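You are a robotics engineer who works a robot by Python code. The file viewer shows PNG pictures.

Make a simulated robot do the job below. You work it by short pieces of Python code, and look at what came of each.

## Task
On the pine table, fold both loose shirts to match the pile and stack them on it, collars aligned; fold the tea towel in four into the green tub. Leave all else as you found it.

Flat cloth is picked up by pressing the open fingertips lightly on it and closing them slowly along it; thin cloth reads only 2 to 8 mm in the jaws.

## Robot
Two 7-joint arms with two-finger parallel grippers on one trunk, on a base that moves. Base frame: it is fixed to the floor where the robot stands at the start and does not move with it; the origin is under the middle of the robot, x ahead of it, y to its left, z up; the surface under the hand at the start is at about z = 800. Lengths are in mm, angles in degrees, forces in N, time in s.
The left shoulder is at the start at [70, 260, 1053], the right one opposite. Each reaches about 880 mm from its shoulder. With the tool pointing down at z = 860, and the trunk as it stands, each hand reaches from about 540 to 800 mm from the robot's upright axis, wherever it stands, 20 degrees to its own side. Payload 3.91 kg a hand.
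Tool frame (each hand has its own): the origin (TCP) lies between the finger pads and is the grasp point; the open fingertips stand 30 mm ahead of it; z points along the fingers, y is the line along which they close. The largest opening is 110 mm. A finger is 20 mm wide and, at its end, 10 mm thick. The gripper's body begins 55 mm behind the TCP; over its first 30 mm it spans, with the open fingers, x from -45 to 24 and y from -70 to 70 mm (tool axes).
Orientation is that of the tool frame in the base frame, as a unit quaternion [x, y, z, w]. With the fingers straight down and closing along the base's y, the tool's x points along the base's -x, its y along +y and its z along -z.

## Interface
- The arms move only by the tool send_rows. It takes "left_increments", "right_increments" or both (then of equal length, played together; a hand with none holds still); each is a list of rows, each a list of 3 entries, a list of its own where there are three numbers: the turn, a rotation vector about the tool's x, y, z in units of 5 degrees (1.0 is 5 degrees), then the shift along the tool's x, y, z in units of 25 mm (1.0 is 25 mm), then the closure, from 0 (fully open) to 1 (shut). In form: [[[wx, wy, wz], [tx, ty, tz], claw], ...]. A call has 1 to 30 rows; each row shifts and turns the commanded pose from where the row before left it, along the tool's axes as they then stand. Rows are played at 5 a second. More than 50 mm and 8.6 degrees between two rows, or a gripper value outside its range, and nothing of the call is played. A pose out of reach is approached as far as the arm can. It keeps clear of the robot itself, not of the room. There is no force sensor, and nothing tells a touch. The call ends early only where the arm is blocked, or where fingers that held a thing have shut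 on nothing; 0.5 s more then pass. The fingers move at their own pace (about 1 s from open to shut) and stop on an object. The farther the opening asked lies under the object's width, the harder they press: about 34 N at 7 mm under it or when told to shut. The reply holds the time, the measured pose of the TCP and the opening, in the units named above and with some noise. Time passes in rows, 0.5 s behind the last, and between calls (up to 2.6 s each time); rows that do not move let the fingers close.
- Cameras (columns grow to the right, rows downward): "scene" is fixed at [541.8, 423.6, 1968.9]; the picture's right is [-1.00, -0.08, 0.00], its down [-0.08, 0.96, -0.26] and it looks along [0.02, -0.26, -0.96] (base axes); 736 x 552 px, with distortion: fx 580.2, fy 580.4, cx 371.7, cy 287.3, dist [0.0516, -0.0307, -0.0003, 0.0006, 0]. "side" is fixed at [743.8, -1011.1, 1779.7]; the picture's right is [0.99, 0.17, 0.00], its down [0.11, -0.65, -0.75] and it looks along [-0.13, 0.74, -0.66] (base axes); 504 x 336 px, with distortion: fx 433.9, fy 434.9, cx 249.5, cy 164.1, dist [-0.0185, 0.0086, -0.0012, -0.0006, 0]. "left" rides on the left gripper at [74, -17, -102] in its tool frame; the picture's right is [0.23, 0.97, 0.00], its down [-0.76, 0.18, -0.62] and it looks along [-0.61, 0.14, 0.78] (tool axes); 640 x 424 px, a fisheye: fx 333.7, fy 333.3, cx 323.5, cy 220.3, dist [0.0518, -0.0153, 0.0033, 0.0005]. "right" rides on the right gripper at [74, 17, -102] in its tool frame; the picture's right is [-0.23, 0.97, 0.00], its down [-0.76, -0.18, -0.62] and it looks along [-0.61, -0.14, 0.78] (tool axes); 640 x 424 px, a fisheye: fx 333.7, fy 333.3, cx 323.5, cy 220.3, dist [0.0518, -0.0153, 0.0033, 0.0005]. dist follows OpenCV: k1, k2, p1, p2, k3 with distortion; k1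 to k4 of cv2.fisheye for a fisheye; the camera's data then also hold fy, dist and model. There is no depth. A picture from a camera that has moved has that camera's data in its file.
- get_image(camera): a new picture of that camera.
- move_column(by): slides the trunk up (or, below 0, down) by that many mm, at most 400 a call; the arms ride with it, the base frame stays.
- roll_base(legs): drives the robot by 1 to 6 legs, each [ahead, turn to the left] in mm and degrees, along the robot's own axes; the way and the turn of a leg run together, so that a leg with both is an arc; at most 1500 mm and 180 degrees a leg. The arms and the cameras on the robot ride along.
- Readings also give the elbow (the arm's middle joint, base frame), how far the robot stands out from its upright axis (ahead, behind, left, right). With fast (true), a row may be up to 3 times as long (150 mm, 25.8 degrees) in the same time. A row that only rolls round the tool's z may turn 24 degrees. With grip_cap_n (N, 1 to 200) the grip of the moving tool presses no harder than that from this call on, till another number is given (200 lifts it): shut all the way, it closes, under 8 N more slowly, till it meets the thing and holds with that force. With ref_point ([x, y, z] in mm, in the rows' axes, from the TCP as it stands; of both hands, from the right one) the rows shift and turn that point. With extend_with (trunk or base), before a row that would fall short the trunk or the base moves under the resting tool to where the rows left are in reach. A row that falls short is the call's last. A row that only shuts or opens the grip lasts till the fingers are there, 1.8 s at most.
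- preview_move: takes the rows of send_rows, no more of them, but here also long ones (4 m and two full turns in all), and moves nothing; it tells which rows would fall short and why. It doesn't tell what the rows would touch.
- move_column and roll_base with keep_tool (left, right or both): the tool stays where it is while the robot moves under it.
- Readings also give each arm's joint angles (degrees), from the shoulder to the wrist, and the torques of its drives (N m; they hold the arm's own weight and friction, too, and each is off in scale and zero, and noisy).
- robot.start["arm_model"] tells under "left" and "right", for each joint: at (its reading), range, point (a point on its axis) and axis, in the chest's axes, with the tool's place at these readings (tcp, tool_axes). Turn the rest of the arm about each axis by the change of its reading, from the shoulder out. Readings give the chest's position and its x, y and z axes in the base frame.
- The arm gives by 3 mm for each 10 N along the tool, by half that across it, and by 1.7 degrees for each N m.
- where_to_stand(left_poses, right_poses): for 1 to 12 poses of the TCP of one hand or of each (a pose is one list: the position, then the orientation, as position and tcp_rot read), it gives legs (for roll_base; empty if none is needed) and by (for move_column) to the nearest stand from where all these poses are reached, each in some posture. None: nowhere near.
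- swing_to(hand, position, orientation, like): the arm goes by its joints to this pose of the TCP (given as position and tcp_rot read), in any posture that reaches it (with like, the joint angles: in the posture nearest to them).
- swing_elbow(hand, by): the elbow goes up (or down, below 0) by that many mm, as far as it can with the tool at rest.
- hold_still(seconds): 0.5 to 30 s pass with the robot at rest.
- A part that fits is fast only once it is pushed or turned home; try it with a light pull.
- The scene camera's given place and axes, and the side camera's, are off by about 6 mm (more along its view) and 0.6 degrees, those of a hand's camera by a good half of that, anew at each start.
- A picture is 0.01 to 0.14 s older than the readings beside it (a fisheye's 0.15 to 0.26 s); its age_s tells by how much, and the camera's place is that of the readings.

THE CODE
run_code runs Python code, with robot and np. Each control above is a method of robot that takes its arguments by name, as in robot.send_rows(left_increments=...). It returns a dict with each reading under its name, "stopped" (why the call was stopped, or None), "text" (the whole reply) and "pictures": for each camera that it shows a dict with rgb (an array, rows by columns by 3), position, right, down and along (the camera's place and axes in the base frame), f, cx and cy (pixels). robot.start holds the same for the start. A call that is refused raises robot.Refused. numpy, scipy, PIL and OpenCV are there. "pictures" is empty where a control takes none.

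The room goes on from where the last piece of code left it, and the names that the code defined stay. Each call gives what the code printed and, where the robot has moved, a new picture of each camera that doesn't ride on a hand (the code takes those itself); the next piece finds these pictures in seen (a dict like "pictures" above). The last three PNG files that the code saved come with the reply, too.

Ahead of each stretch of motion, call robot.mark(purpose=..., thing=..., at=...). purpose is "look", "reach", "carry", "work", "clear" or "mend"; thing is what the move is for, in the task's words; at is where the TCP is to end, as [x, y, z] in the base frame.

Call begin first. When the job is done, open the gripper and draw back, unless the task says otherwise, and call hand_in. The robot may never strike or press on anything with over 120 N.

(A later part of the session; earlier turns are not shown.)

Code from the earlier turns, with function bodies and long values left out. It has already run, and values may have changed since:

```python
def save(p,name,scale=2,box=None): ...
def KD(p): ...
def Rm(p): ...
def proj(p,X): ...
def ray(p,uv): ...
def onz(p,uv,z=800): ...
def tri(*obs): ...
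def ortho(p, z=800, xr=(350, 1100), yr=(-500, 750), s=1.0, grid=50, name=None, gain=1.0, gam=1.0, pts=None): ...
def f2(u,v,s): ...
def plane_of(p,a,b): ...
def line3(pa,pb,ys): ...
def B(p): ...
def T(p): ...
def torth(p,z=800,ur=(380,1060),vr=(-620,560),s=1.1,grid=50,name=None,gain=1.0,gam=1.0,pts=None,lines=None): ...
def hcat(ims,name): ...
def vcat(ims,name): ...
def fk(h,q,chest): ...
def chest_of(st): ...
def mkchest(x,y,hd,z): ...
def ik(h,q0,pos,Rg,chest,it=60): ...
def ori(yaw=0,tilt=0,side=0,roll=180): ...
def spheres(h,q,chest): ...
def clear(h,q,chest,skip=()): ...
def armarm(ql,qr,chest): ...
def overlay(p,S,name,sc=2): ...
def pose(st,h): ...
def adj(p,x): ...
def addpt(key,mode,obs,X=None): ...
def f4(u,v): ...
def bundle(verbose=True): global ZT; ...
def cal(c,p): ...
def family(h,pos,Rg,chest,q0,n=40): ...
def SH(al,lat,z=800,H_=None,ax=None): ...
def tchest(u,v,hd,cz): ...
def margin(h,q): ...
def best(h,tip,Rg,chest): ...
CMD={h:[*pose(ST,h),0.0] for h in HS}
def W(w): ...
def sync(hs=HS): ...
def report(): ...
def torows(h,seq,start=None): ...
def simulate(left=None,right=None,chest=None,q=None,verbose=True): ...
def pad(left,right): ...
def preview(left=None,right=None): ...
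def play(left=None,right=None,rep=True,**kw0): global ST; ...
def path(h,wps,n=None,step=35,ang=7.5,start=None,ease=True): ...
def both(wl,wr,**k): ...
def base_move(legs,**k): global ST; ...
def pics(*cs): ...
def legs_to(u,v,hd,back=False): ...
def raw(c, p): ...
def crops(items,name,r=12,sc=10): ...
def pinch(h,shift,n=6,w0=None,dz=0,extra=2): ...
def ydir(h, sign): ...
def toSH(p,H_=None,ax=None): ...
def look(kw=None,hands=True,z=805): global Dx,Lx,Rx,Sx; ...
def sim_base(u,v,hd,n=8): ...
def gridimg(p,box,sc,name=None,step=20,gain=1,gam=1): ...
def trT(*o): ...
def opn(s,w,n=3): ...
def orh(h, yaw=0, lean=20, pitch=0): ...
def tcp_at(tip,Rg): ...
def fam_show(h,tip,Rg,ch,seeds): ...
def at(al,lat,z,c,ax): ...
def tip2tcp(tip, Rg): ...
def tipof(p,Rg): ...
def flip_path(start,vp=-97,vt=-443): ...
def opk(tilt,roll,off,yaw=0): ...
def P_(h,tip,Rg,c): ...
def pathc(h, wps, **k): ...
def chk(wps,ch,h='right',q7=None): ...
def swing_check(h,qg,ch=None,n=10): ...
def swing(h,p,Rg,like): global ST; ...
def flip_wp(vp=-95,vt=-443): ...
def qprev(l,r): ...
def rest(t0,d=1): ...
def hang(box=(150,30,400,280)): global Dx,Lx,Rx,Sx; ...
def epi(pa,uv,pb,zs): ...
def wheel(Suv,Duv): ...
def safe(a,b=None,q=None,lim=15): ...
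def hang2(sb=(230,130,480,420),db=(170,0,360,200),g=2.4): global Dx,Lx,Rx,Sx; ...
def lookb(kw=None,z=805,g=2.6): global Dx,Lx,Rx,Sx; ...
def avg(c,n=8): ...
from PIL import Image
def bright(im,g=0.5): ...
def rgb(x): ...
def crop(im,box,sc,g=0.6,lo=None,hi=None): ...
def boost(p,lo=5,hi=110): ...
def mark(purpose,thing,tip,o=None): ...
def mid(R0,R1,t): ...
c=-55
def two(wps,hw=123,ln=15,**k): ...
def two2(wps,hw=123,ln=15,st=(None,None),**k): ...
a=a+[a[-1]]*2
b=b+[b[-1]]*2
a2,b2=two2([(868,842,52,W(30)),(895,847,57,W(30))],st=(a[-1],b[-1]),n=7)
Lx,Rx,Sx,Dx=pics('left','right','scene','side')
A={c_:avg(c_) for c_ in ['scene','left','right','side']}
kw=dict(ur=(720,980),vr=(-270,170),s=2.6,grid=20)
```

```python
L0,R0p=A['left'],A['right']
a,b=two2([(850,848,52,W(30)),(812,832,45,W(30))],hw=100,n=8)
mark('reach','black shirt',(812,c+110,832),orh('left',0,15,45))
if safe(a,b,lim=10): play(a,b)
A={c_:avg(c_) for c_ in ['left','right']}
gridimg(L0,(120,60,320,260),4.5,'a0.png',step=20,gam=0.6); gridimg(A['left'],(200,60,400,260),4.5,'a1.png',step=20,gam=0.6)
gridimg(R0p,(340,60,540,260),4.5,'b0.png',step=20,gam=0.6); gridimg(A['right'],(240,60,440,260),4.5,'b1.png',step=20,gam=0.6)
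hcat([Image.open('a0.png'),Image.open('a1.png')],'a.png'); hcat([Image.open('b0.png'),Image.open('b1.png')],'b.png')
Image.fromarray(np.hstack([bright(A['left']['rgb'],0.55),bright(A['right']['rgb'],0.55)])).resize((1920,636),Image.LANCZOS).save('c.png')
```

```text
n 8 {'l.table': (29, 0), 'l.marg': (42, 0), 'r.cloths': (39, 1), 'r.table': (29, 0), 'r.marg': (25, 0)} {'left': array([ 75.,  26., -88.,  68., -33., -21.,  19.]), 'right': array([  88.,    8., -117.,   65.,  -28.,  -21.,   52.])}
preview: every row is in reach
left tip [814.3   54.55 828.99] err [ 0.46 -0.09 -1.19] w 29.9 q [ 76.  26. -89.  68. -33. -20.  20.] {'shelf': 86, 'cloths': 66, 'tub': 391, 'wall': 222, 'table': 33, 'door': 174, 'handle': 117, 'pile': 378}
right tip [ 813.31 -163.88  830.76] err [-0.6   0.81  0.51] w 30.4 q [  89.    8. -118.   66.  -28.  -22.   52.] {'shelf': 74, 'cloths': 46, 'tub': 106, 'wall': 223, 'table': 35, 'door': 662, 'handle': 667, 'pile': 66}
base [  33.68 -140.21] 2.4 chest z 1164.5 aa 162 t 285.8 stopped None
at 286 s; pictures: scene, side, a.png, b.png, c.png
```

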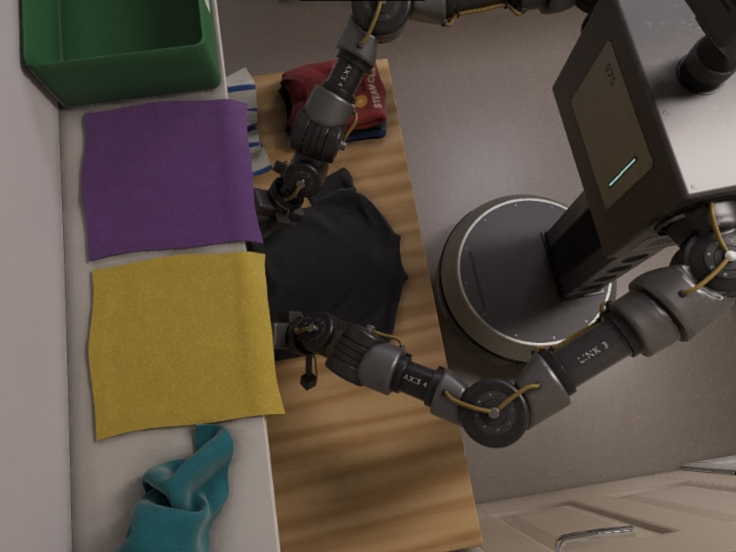

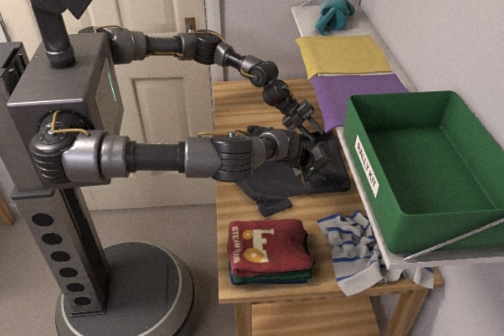

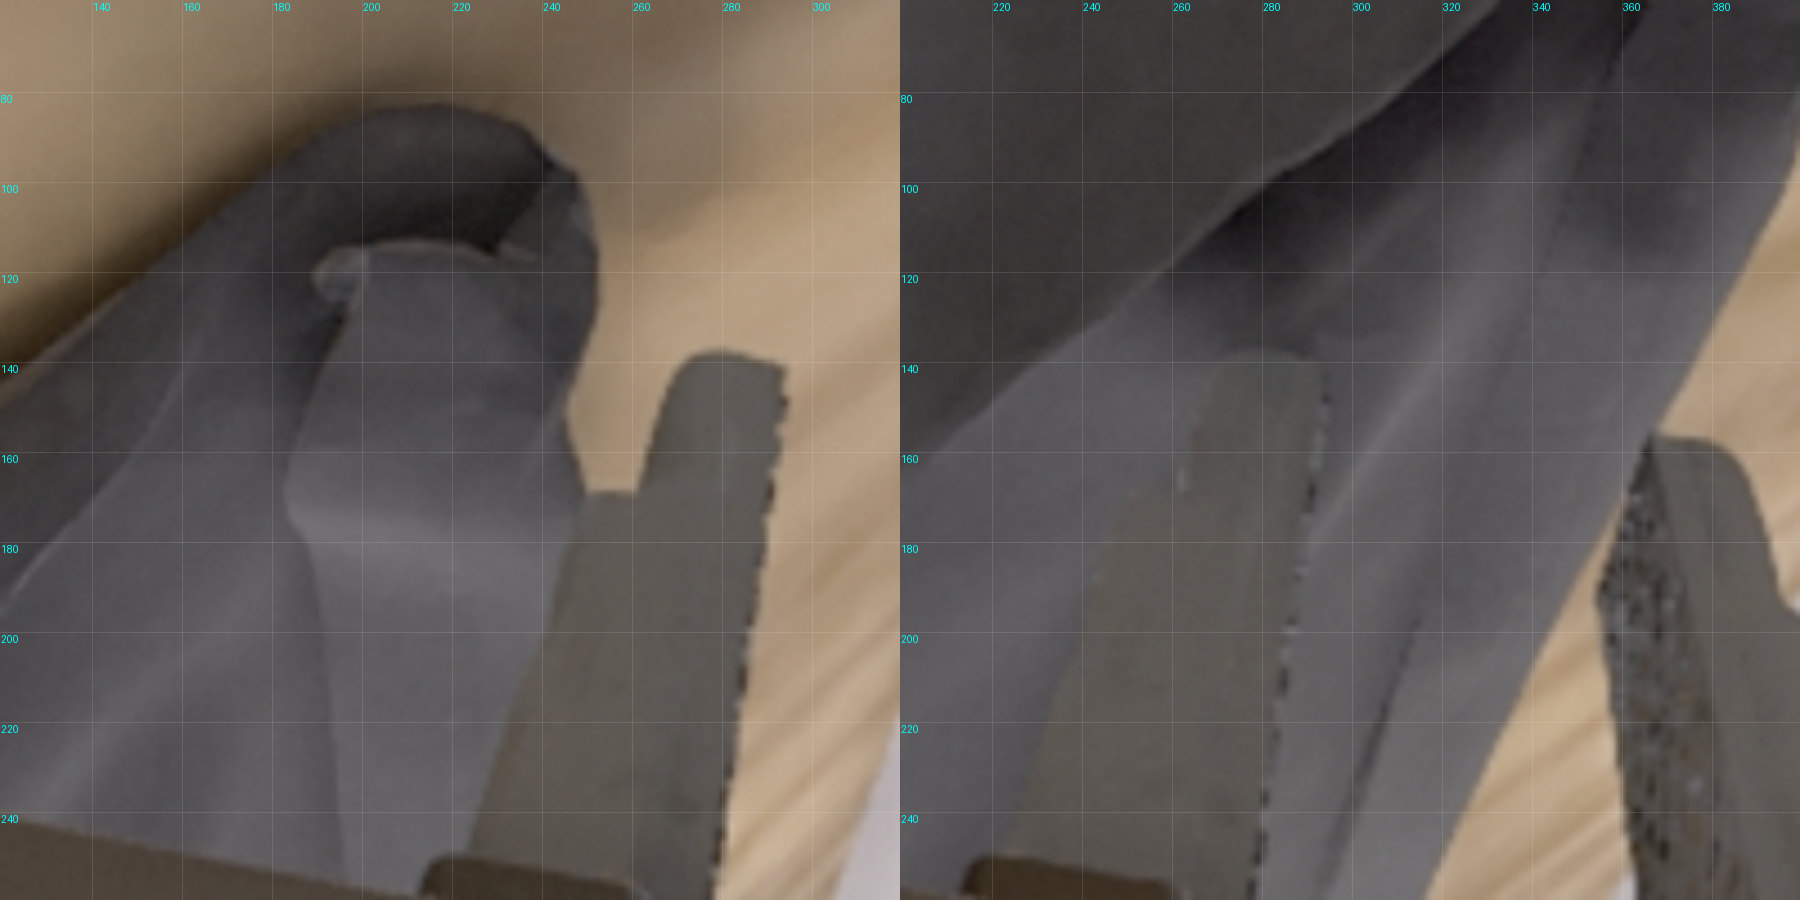

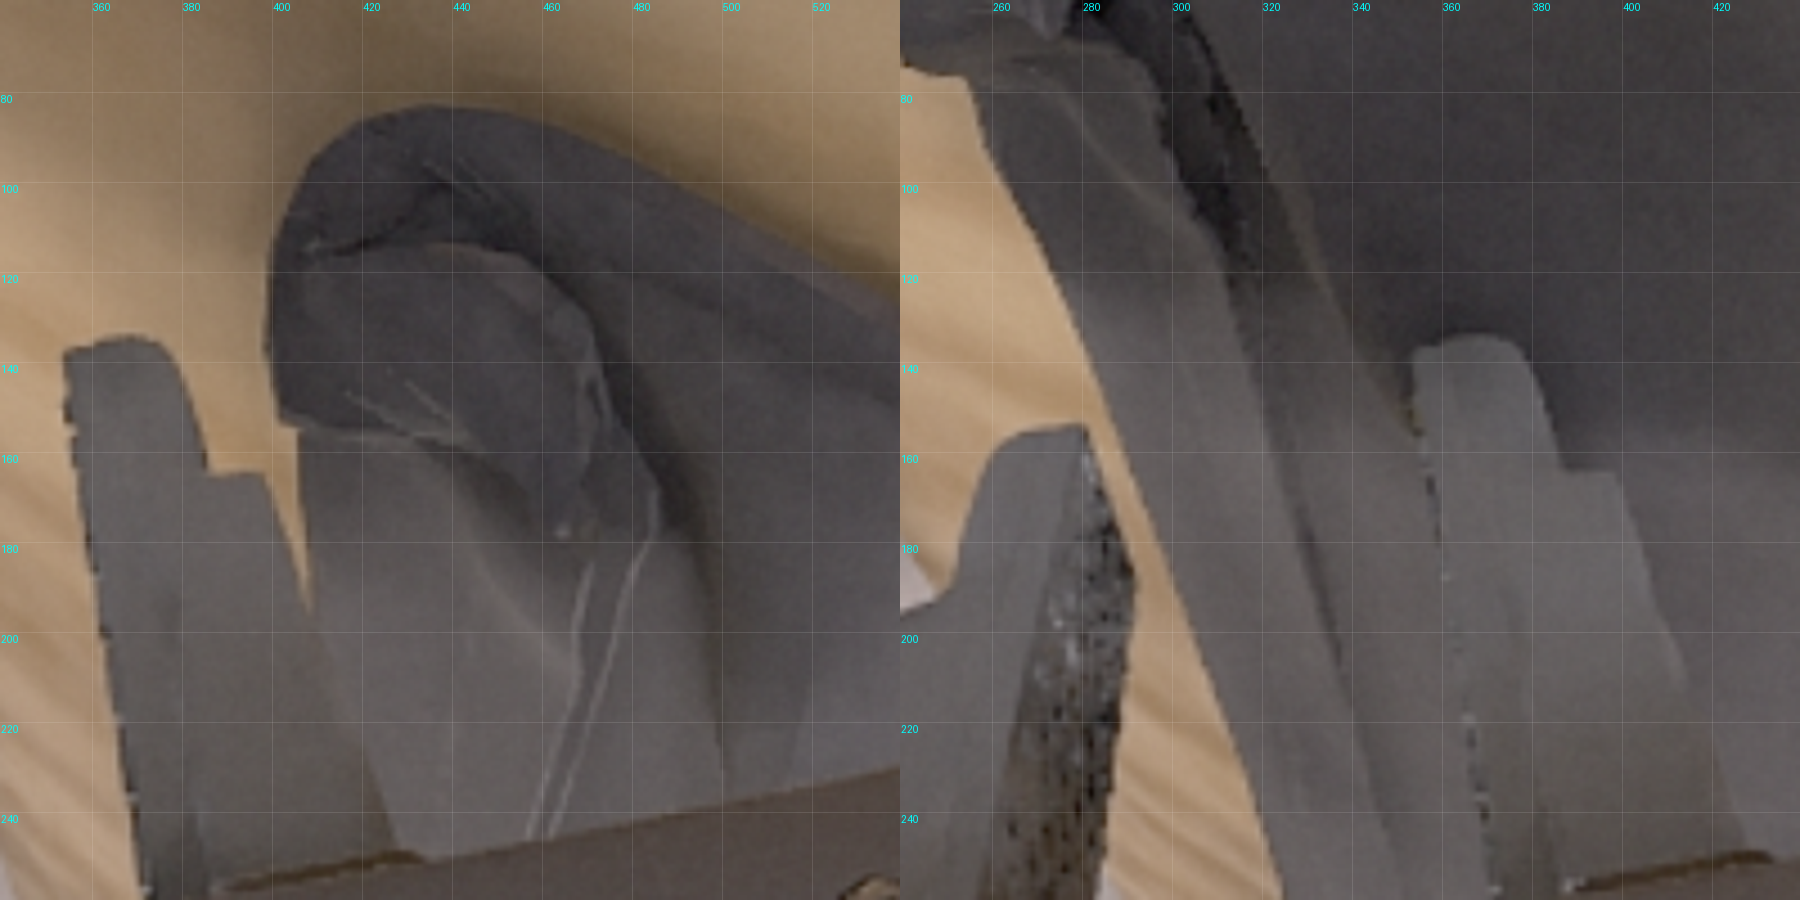

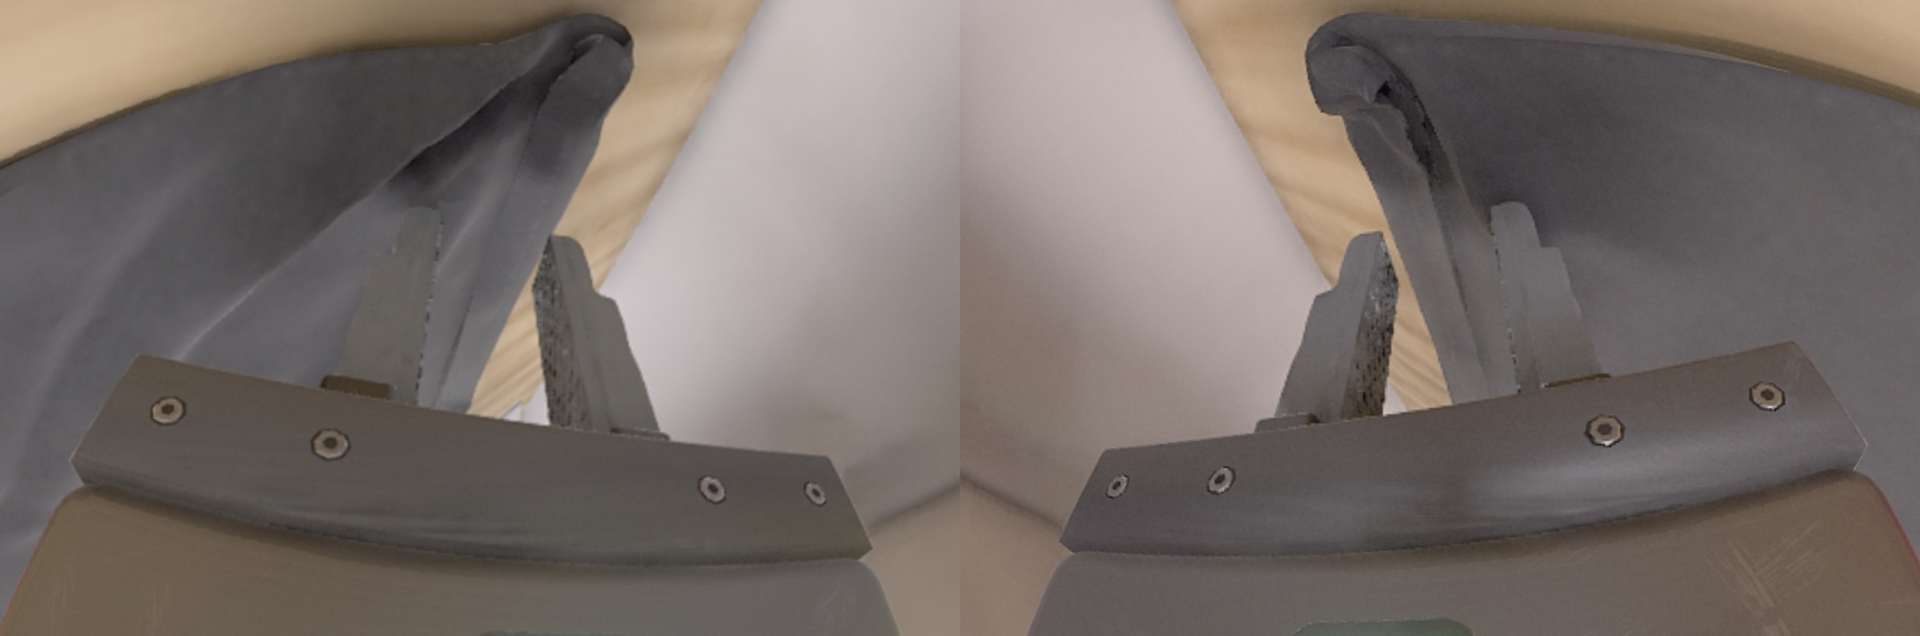

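```python
def ed(p,pts,z): return np.array([T(onz(p,x,z)[0])[:2] for x in pts])
for z in (803,807,811,815,819):
    e0=ed(R0p,[(484,170),(478,190),(470,216),(462,244)],z); e1=ed(A['right'],[(311,120),(322,156),(331,186),(342,222),(350,252)],z)
    f0=ed(L0,[(184,172),(190,195),(193,220),(196,248)],z); f1=ed(A['left'],[(350,92),(340,125),(316,196),(304,228),(294,256)],z)
    print(z,'R old',e0.round(0).tolist(),'new',e1.round(0).tolist()); print('    L old',f0.round(0).tolist(),'new',f1.round(0).tolist())
```

```text
803 R old [[840.0, -179.0], [841.0, -166.0], [842.0, -146.0], [843.0, -118.0]] new [[847.0, -147.0], [847.0, -118.0], [848.0, -89.0], [848.0, -45.0], [850.0, 5.0]]
    L old [[851.0, 63.0], [853.0, 46.0], [852.0, 26.0], [851.0, -1.0]] new [[851.0, 57.0], [851.0, 34.0], [850.0, -30.0], [847.0, -68.0], [845.0, -111.0]]
807 R old [[838.0, -184.0], [839.0, -171.0], [840.0, -152.0], [841.0, -125.0]] new [[841.0, -152.0], [842.0, -124.0], [842.0, -96.0], [842.0, -54.0], [844.0, -7.0]]
    L old [[849.0, 68.0], [850.0, 52.0], [850.0, 33.0], [848.0, 7.0]] new [[845.0, 61.0], [846.0, 39.0], [844.0, -22.0], [842.0, -59.0], [840.0, -100.0]]
811 R old [[836.0, -189.0], [836.0, -177.0], [838.0, -158.0], [838.0, -133.0]] new [[836.0, -156.0], [836.0, -130.0], [837.0, -104.0], [837.0, -63.0], [839.0, -18.0]]
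    L old [[846.0, 73.0], [848.0, 57.0], [847.0, 39.0], [846.0, 15.0]] new [[840.0, 65.0], [840.0, 44.0], [839.0, -14.0], [836.0, -49.0], [834.0, -89.0]]
815 R old [[834.0, -193.0], [834.0, -182.0], [835.0, -164.0], [836.0, -140.0]] new [[830.0, -161.0], [831.0, -136.0], [831.0, -111.0], [831.0, -73.0], [833.0, -29.0]]
    L old [[844.0, 78.0], [845.0, 63.0], [844.0, 46.0], [843.0, 23.0]] new [[834.0, 69.0], [835.0, 49.0], [833.0, -6.0], [831.0, -40.0], [829.0, -77.0]]
819 R old [[831.0, -198.0], [832.0, -187.0], [833.0, -170.0], [834.0, -148.0]] new [[825.0, -166.0], [825.0, -142.0], [826.0, -118.0], [826.0, -82.0], [828.0, -41.0]]
    L old [[841.0, 82.0], [842.0, 69.0], [842.0, 52.0], [841.0, 30.0]] new [[828.0, 73.0], [829.0, 54.0], [828.0, 1.0], [826.0, -30.0], [824.0, -66.0]]
at 286 s; pictures: none, as the robot has not moved
```

```python
oL=ori(-6,50); oR=ori(12,50)
a=path('left',[((820,62,850),mid(CMD['left'][1],oL,0.45),W(34)),((842,70,842),oL,W(34))],n=12)
b=path('right',[((816,-166,850),mid(CMD['right'][1],oR,0.45),W(34)),((835,-172,842),oR,W(34))],n=12)
a,b=pad(a,b)
mark('reach','black shirt',(842,70,842),oL)
if safe(a,b,lim=10): play(a,b)
L1,R1=A['left'],A['right']
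A={c_:avg(c_) for c_ in ['left','right']}
gridimg(A['left'],(220,40,460,260),4,'a0.png',step=20,gam=0.6); gridimg(A['right'],(180,40,420,260),4,'a1.png',step=20,gam=0.6)
hcat([Image.open('a0.png'),Image.open('a1.png')],'a.png')
Image.fromarray(np.hstack([bright(A['left']['rgb'],0.55),bright(A['right']['rgb'],0.55)])).resize((1920,636),Image.LANCZOS).save('c.png')
```

```text
n 15 {'l.cloths': (37, 8), 'l.table': (37, 0), 'l.marg': (23, 13), 'r.cloths': (35, 5), 'r.table': (37, 0), 'r.marg': (4, 9)} {'left': array([  91.,   17., -124.,   64.,  -23.,  -19.,  -49.]), 'right': array([  97.,   -2., -143.,   62.,  -22.,  -16.,  -24.])}
preview: every row is in reach
left tip [842.76  70.15 841.04] err [ 0.78  0.1  -0.94] w 33.0 q [  92.   17. -124.   64.  -23.  -19.  -48.] {'shelf': 66, 'cloths': 38, 'tub': 373, 'wall': 194, 'table': 71, 'door': 226, 'handle': 195, 'pile': 351}
right tip [ 835.25 -171.32  842.28] err [0.22 0.61 0.26] w 33.5 q [  92.    4. -125.   61.  -28.  -22.  -40.] {'shelf': 61, 'cloths': 32, 'tub': 101, 'wall': 201, 'table': 72, 'door': 632, 'handle': 667, 'pile': 100}
base [  33.68 -140.21] 2.4 chest z 1162.6 aa 100 t 289.3 stopped None
at 289 s; pictures: scene, side, a1.png, a.png, c.png
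```

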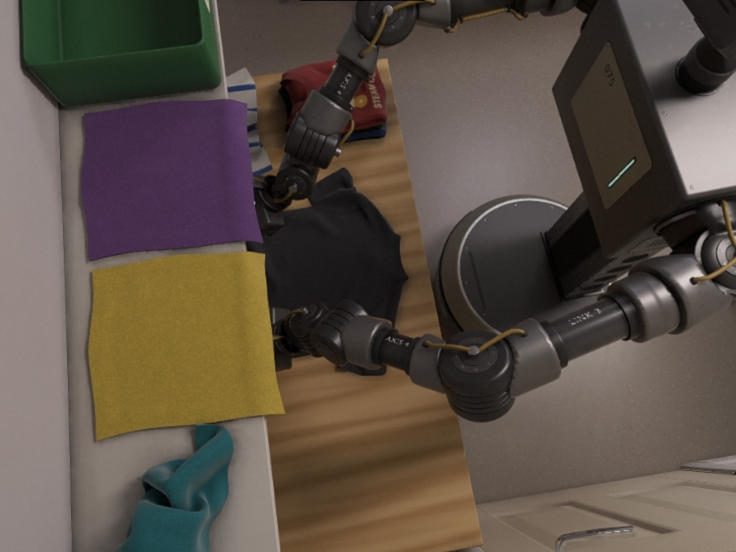

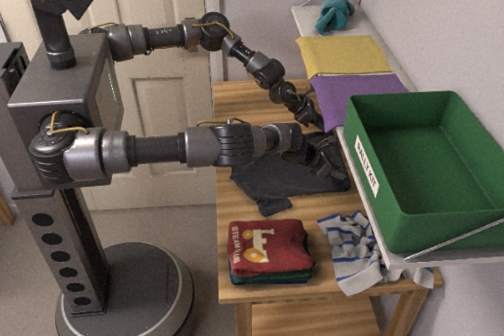

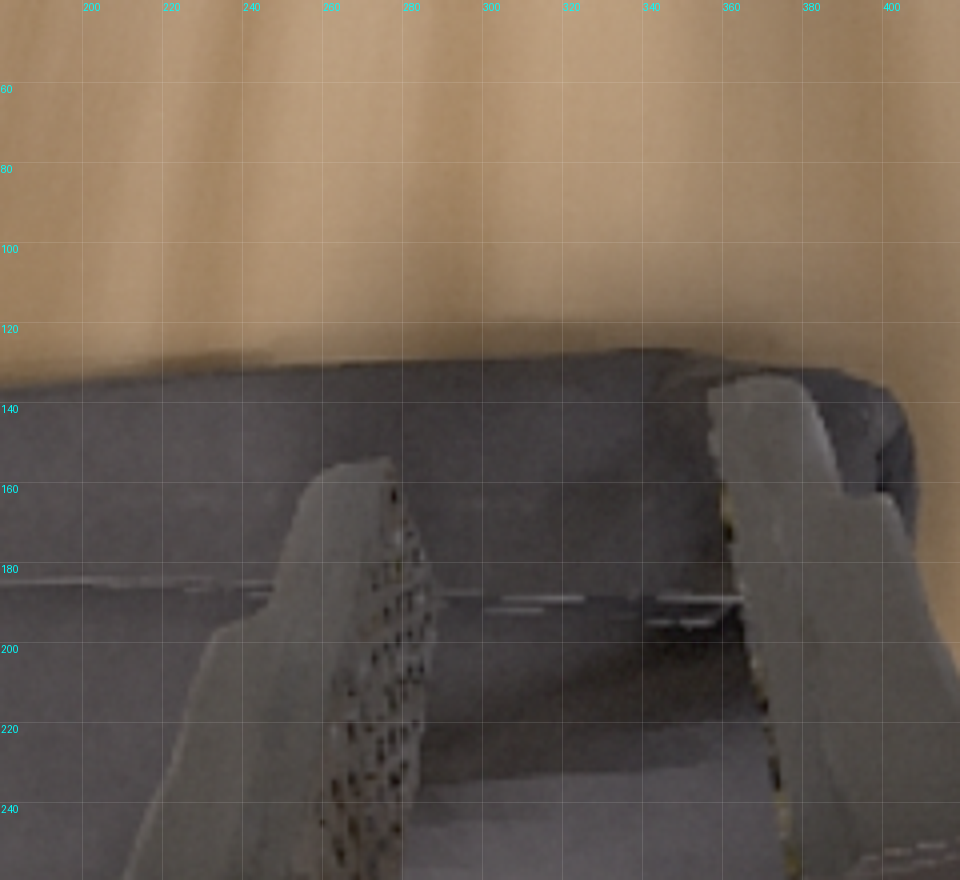

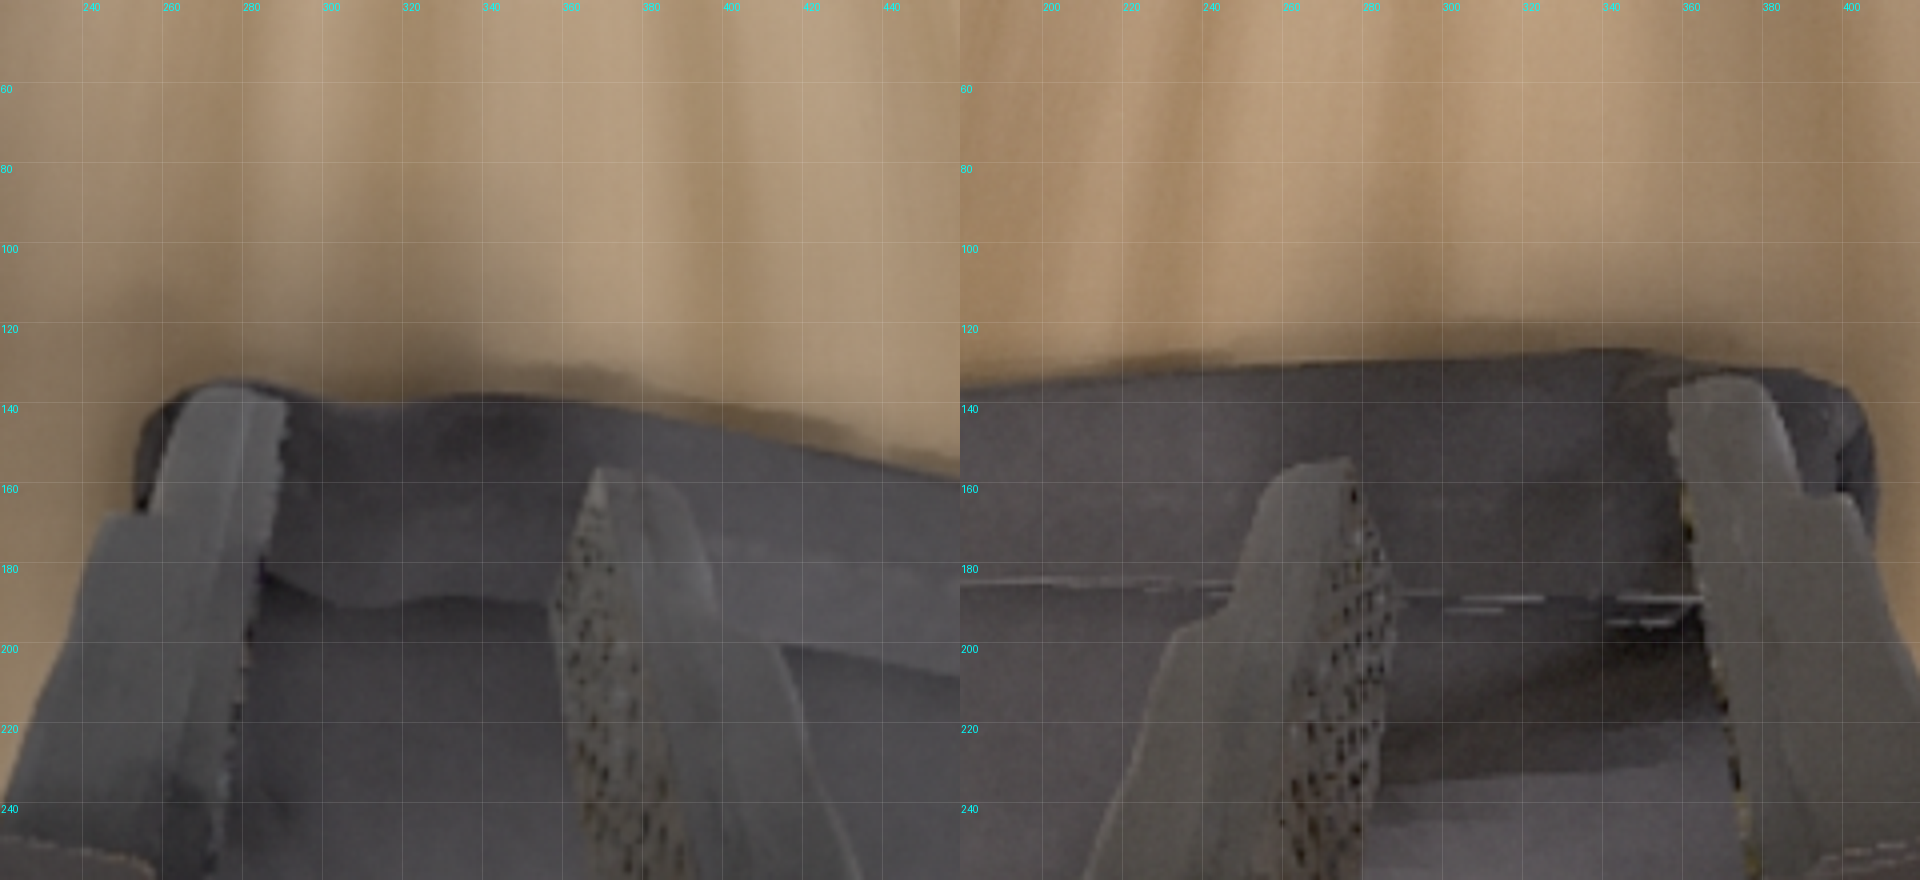

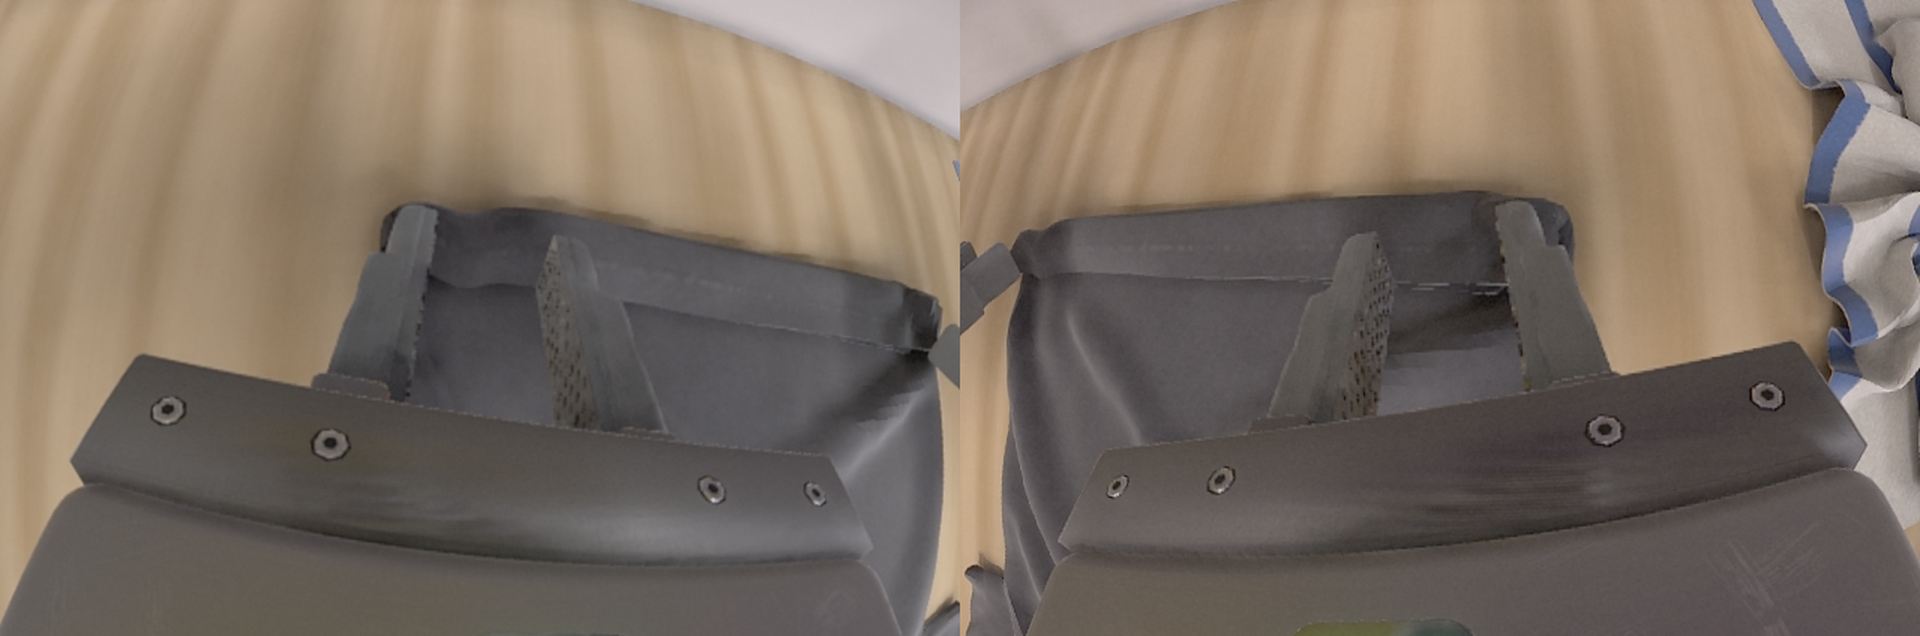

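```python
print('R kink',trT((R0p,(484,174)),(A['right'],(357,195))))
print('L kink',trT((L0,(184,172)),(A['left'],(311,191))))
for z in (805,810,815,820):
    print(z,'L edge',ed(A['left'],[(286,183),(311,191),(335,188),(415,201)],z).round(0).tolist(),'fold',ed(A['left'],[(310,140),(350,138)],z).round(0).tolist())
    print(z,'R edge',ed(A['right'],[(357,195),(320,190),(290,188),(220,185)],z).round(0).tolist(),'fold',ed(A['right'],[(340,127),(280,130)],z).round(0).tolist())
    print('   L from right cam',ed(A['right'],[(1035/1.5-640,275/1.5),(1060/1.5-640,273/1.5)],z).round(0).tolist(),' R from left cam',ed(A['left'],[(920/1.5,350/1.5),(880/1.5,343/1.5)],z).round(0).tolist())
```

```text
R kink (array([ 837.4, -183.1,  807.9]), [0.4, 0.4])
L kink (array([847.4,  70.6, 809.3]), [0.1, 0.1])
805 L edge [[852.0, 85.0], [849.0, 70.0], [852.0, 56.0], [849.0, 6.0]] fold [[880.0, 72.0], [885.0, 48.0]]
805 R edge [[839.0, -183.0], [841.0, -161.0], [842.0, -143.0], [844.0, -97.0]] fold [[881.0, -171.0], [880.0, -133.0]]
   L from right cam [[849.0, 88.0], [850.0, 61.0]]  R from left cam [[840.0, -202.0], [842.0, -159.0]]
810 L edge [[851.0, 85.0], [847.0, 71.0], [850.0, 57.0], [847.0, 8.0]] fold [[878.0, 73.0], [882.0, 49.0]]
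810 R edge [[837.0, -183.0], [840.0, -162.0], [841.0, -145.0], [843.0, -99.0]] fold [[879.0, -172.0], [878.0, -135.0]]
   L from right cam [[848.0, 81.0], [848.0, 54.0]]  R from left cam [[839.0, -194.0], [841.0, -152.0]]
815 L edge [[849.0, 85.0], [846.0, 71.0], [849.0, 58.0], [846.0, 11.0]] fold [[876.0, 73.0], [880.0, 50.0]]
815 R edge [[836.0, -184.0], [838.0, -164.0], [839.0, -146.0], [841.0, -102.0]] fold [[876.0, -173.0], [875.0, -137.0]]
   L from right cam [[846.0, 73.0], [847.0, 47.0]]  R from left cam [[838.0, -186.0], [840.0, -145.0]]
820 L edge [[848.0, 85.0], [844.0, 72.0], [847.0, 59.0], [844.0, 13.0]] fold [[873.0, 74.0], [877.0, 52.0]]
820 R edge [[835.0, -184.0], [837.0, -165.0], [838.0, -148.0], [840.0, -105.0]] fold [[874.0, -173.0], [873.0, -139.0]]
   L from right cam [[845.0, 65.0], [845.0, 40.0]]  R from left cam [[837.0, -178.0], [838.0, -138.0]]
at 289 s; pictures: none, as the robot has not moved
```

```python
a=path('left',[((855,78,820),oL,W(42)),((856,78,804.5),oL,W(42))],n=6); b=path('right',[((845,-183,820),oR,W(42)),((846,-183,804.5),oR,W(42))],n=6)
mark('work','black shirt',(880,80,838),oL)
if safe(a,b,lim=10):
    play(a,b)
    play(pinch('left',(0,0),n=6),pinch('right',(0,0),n=6))
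    a=path('left',[((860,79,822),(-6,51),None),((878,80,838),(-6,54),None)],n=5); b=path('right',[((851,-184,822),(12,51),None),((874,-186,838),(12,54),None)],n=5)
    if safe(a,b,lim=10): play(a,b)
Lx,Rx,Sx,Dx=pics('left','right','scene','side')
Image.fromarray(np.hstack([bright(Lx['rgb'],0.55),bright(Rx['rgb'],0.55)])).resize((1920,636),Image.LANCZOS).save('b.png')
crop(Dx['rgb'],(200,80,370,220),6,0.6).save('c.png')
```

```text
n 6 {'l.cloths': (38, 0), 'l.table': (35, 5), 'l.marg': (22, 2), 'r.cloths': (32, 0), 'r.table': (35, 5), 'r.marg': (20, 4)} {'left': array([  87.,   14., -125.,   55.,  -19.,  -16.,  -51.]), 'right': array([  87.,    3., -127.,   54.,  -24.,  -20.,  -43.])}
preview: every row is in reach
left tip [855.99  78.33 804.87] err [-0.03  0.35  0.36] w 41.9 q [  86.   14. -125.   55.  -19.  -16.  -51.] {'shelf': 79, 'cloths': 55, 'tub': 391, 'wall': 180, 'table': 35, 'door': 240, 'handle': 196, 'pile': 361}
right tip [ 845.83 -182.4   805.31] err [-0.24  0.53  0.76] w 40.6 q [  87.    3. -127.   54.  -24.  -20.  -43.] {'shelf': 74, 'cloths': 50, 'tub': 111, 'wall': 190, 'table': 36, 'door': 642, 'handle': 682, 'pile': 90}
base [  33.68 -140.21] 2.4 chest z 1162.7 aa 120 t 291.0 stopped None
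left tip [855.69  77.53 804.47] err [-0.34 -0.5  -0.04] w 4.2 q [  86.   14. -125.   55.  -19.  -16.  -52.] {'shelf': 80, 'cloths': 56, 'tub': 391, 'wall': 181, 'table': 34, 'door': 240, 'handle': 196, 'pile': 360}
right tip [ 845.53 -182.6   805.84] err [-0.41  0.26  1.36] w 4.2 q [  87.    3. -126.   54.  -24.  -20.  -43.] {'shelf': 73, 'cloths': 49, 'tub': 110, 'wall': 191, 'table': 37, 'door': 642, 'handle': 682, 'pile': 91}
base [  33.68 -140.21] 2.4 chest z 1162.6 aa 119 t 294.6 stopped None
n 5 {'l.cloths': (37, 4), 'l.table': (41, 0), 'l.marg': (22, 0), 'r.cloths': (29, 4), 'r.table': (42, 0), 'r.marg': (20, 4)} {'left': array([  88.,   14., -125.,   53.,  -17.,  -15.,  -53.]), 'right': array([  88.,    3., -127.,   50.,  -22.,  -18.,  -45.])}
preview: every row is in reach
left tip [878.21  80.16 837.58] err [ 0.22  0.28 -0.42] w 4.2 q [  88.   14. -124.   53.  -17.  -15.  -53.] {'shelf': 63, 'cloths': 37, 'tub': 387, 'wall': 160, 'table': 62, 'door': 240, 'handle': 199, 'pile': 367}
right tip [ 873.75 -184.42  838.55] err [-0.18  1.38  0.58] w 4.2 q [  88.    3. -126.   50.  -22.  -18.  -45.] {'shelf': 53, 'cloths': 29, 'tub': 89, 'wall': 165, 'table': 63, 'door': 645, 'handle': 694, 'pile': 98}
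base [  33.68 -140.21] 2.4 chest z 1162.6 aa 125 t 296.1 stopped None
at 296 s; pictures: scene, side, b.png, c.png
```

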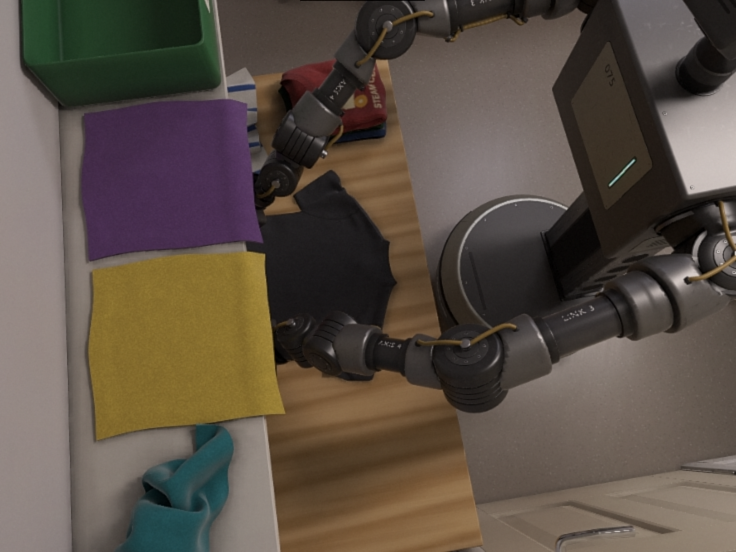

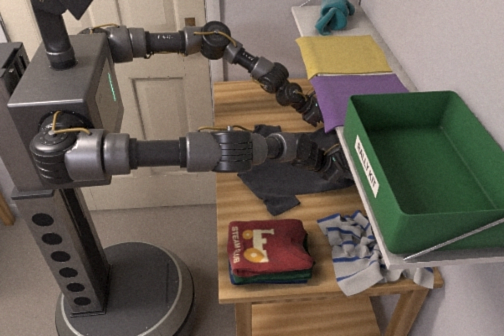

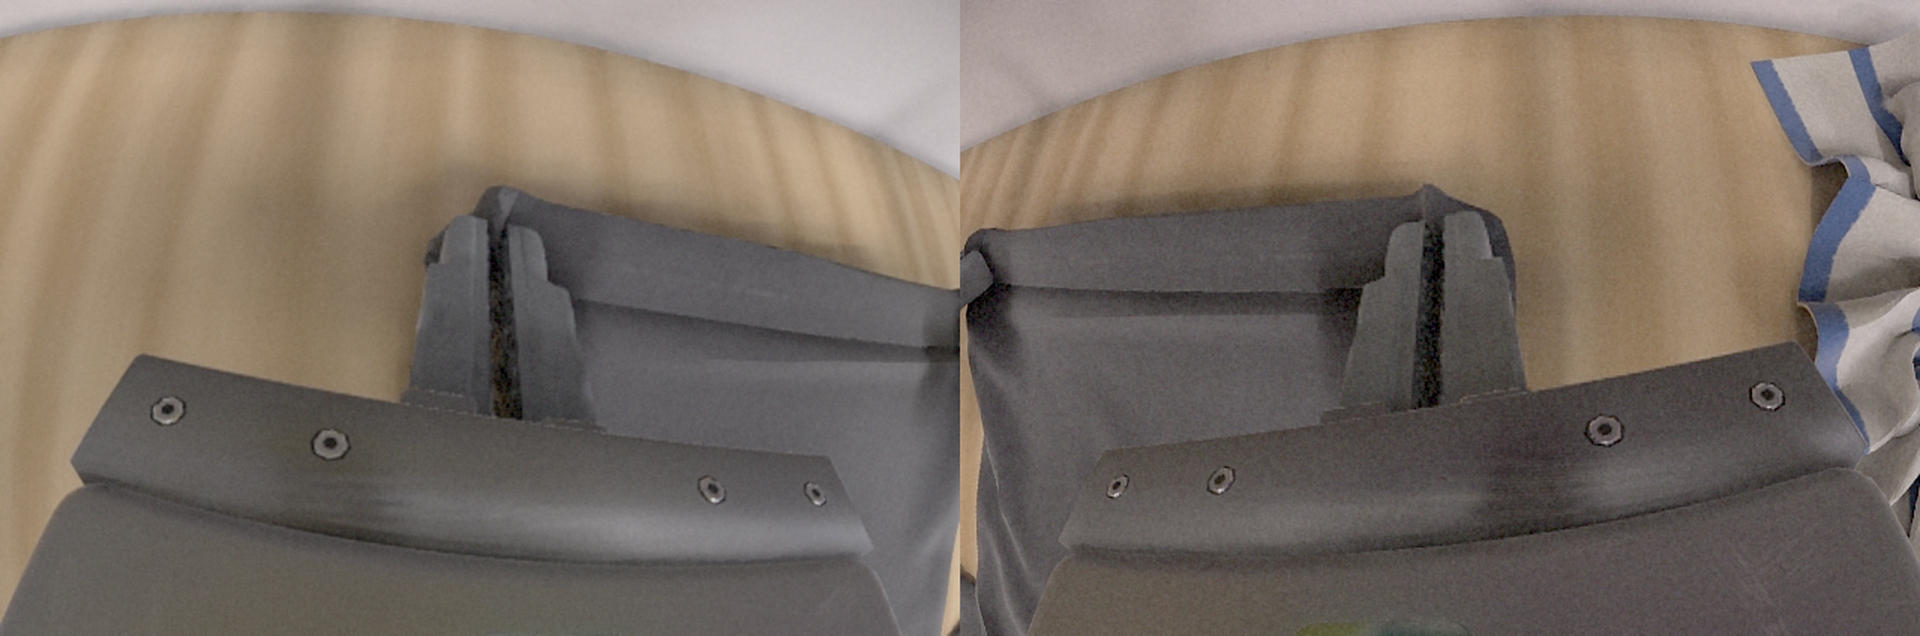

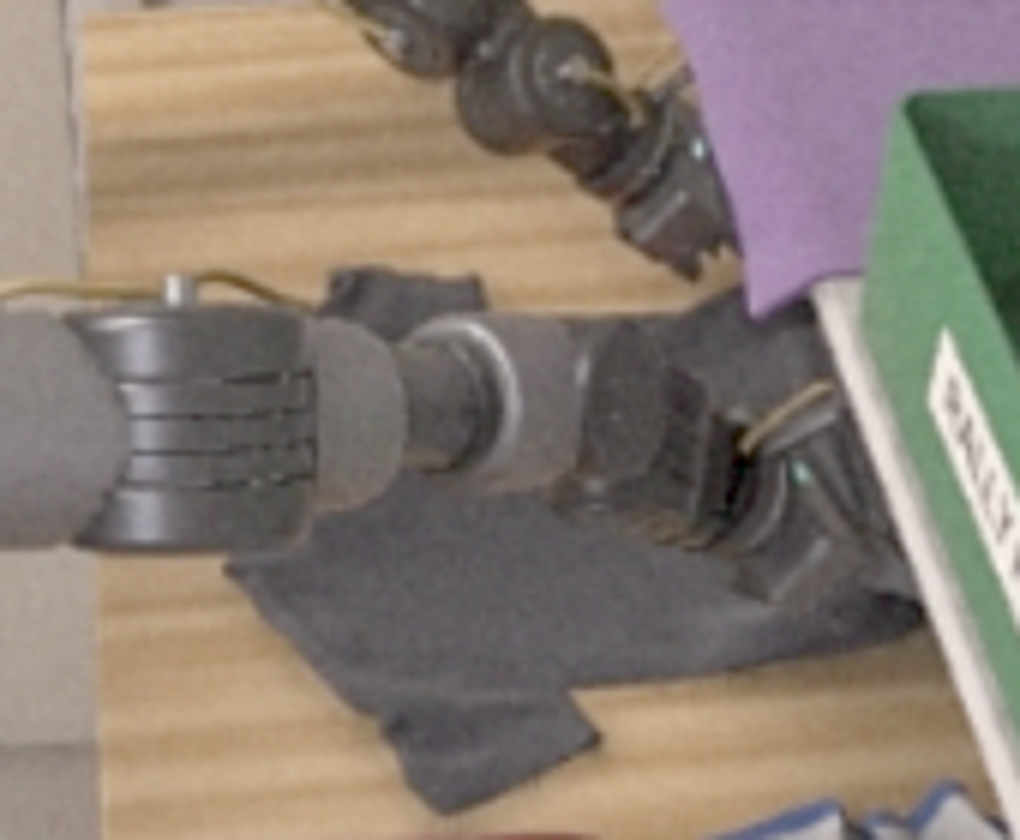

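```python
for (u,z,t) in [(848,892,60),(848,895,64),(852,900,67)]:
    a=path('left',[((u+3,78,z),(-6,t),None)],n=6); b=path('right',[((u,-184,z),(12,t),None)],n=6)
    simulate(a,b)
```

```text
n 6 {'l.shelf': (37, 5), 'l.cloths': (34, 5), 'l.table': (68, 0), 'l.marg': (23, 0), 'r.shelf': (37, 5), 'r.cloths': (28, 0), 'r.table': (68, 0), 'r.marg': (21, 0)} {'left': array([  94.,   21., -124.,   72.,  -15.,  -29.,  -52.]), 'right': array([  95.,    8., -125.,   69.,  -22.,  -32.,  -42.])}
n 6 {'l.shelf': (40, 5), 'l.cloths': (37, 5), 'l.table': (68, 0), 'l.marg': (22, 3), 'r.shelf': (40, 5), 'r.cloths': (30, 0), 'r.table': (68, 0), 'r.marg': (20, 4)} {'left': array([  93.,   22., -125.,   74.,  -10.,  -33.,  -54.]), 'right': array([  94.,    9., -127.,   71.,  -17.,  -37.,  -43.])}
n 6 {'l.shelf': (39, 5), 'l.cloths': (36, 5), 'l.table': (68, 0), 'l.marg': (21, 4), 'r.shelf': (39, 5), 'r.cloths': (30, 0), 'r.table': (68, 0), 'r.marg': (19, 4)} {'left': array([  93.,   22., -126.,   74.,   -5.,  -35.,  -56.]), 'right': array([  94.,    9., -128.,   71.,  -13.,  -39.,  -44.])}
at 296 s; pictures: none, as the robot has not moved
```

```python
a=path('left',[((850,78,897),(-6,58),None)],n=7); b=path('right',[((847,-184,897),(12,58),None)],n=7)
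mark('work','black shirt',(850,78,897),(-6,58))
if safe(a,b,lim=15): play(a,b)
Lx,Rx,Sx,Dx=pics('left','right','scene','side')
Image.fromarray(np.hstack([bright(Lx['rgb'],0.55),bright(Rx['rgb'],0.55)])).resize((1920,636),Image.LANCZOS).save('b.png')
crop(Dx['rgb'],(200,80,370,220),6,0.6).save('c.png')
```

```text
n 7 {'l.shelf': (30, 6), 'l.cloths': (27, 6), 'l.marg': (23, 0), 'r.shelf': (30, 6), 'r.cloths': (24, 2), 'r.marg': (21, 0)} {'left': array([  95.,   21., -123.,   71.,  -19.,  -27.,  -51.]), 'right': array([  96.,    8., -124.,   69.,  -25.,  -30.,  -41.])}
preview: every row is in reach
left tip [850.44  77.58 895.89] err [ 0.62 -0.27 -0.98] w 4.2 q [  95.   21. -124.   71.  -18.  -26.  -50.] {'shelf': 31, 'cloths': 28, 'tub': 366, 'wall': 190, 'table': 114, 'door': 199, 'handle': 181, 'pile': 365}
right tip [ 847.02 -184.16  897.35] err [ 0.11 -0.18  0.42] w 4.2 q [  95.    8. -124.   68.  -24.  -30.  -42.] {'shelf': 28, 'cloths': 25, 'tub': 83, 'wall': 193, 'table': 117, 'door': 645, 'handle': 679, 'pile': 107}
base [  33.68 -140.21] 2.4 chest z 1166.2 aa 122 t 298.2 stopped None
at 298 s; pictures: scene, side, b.png, c.png
```

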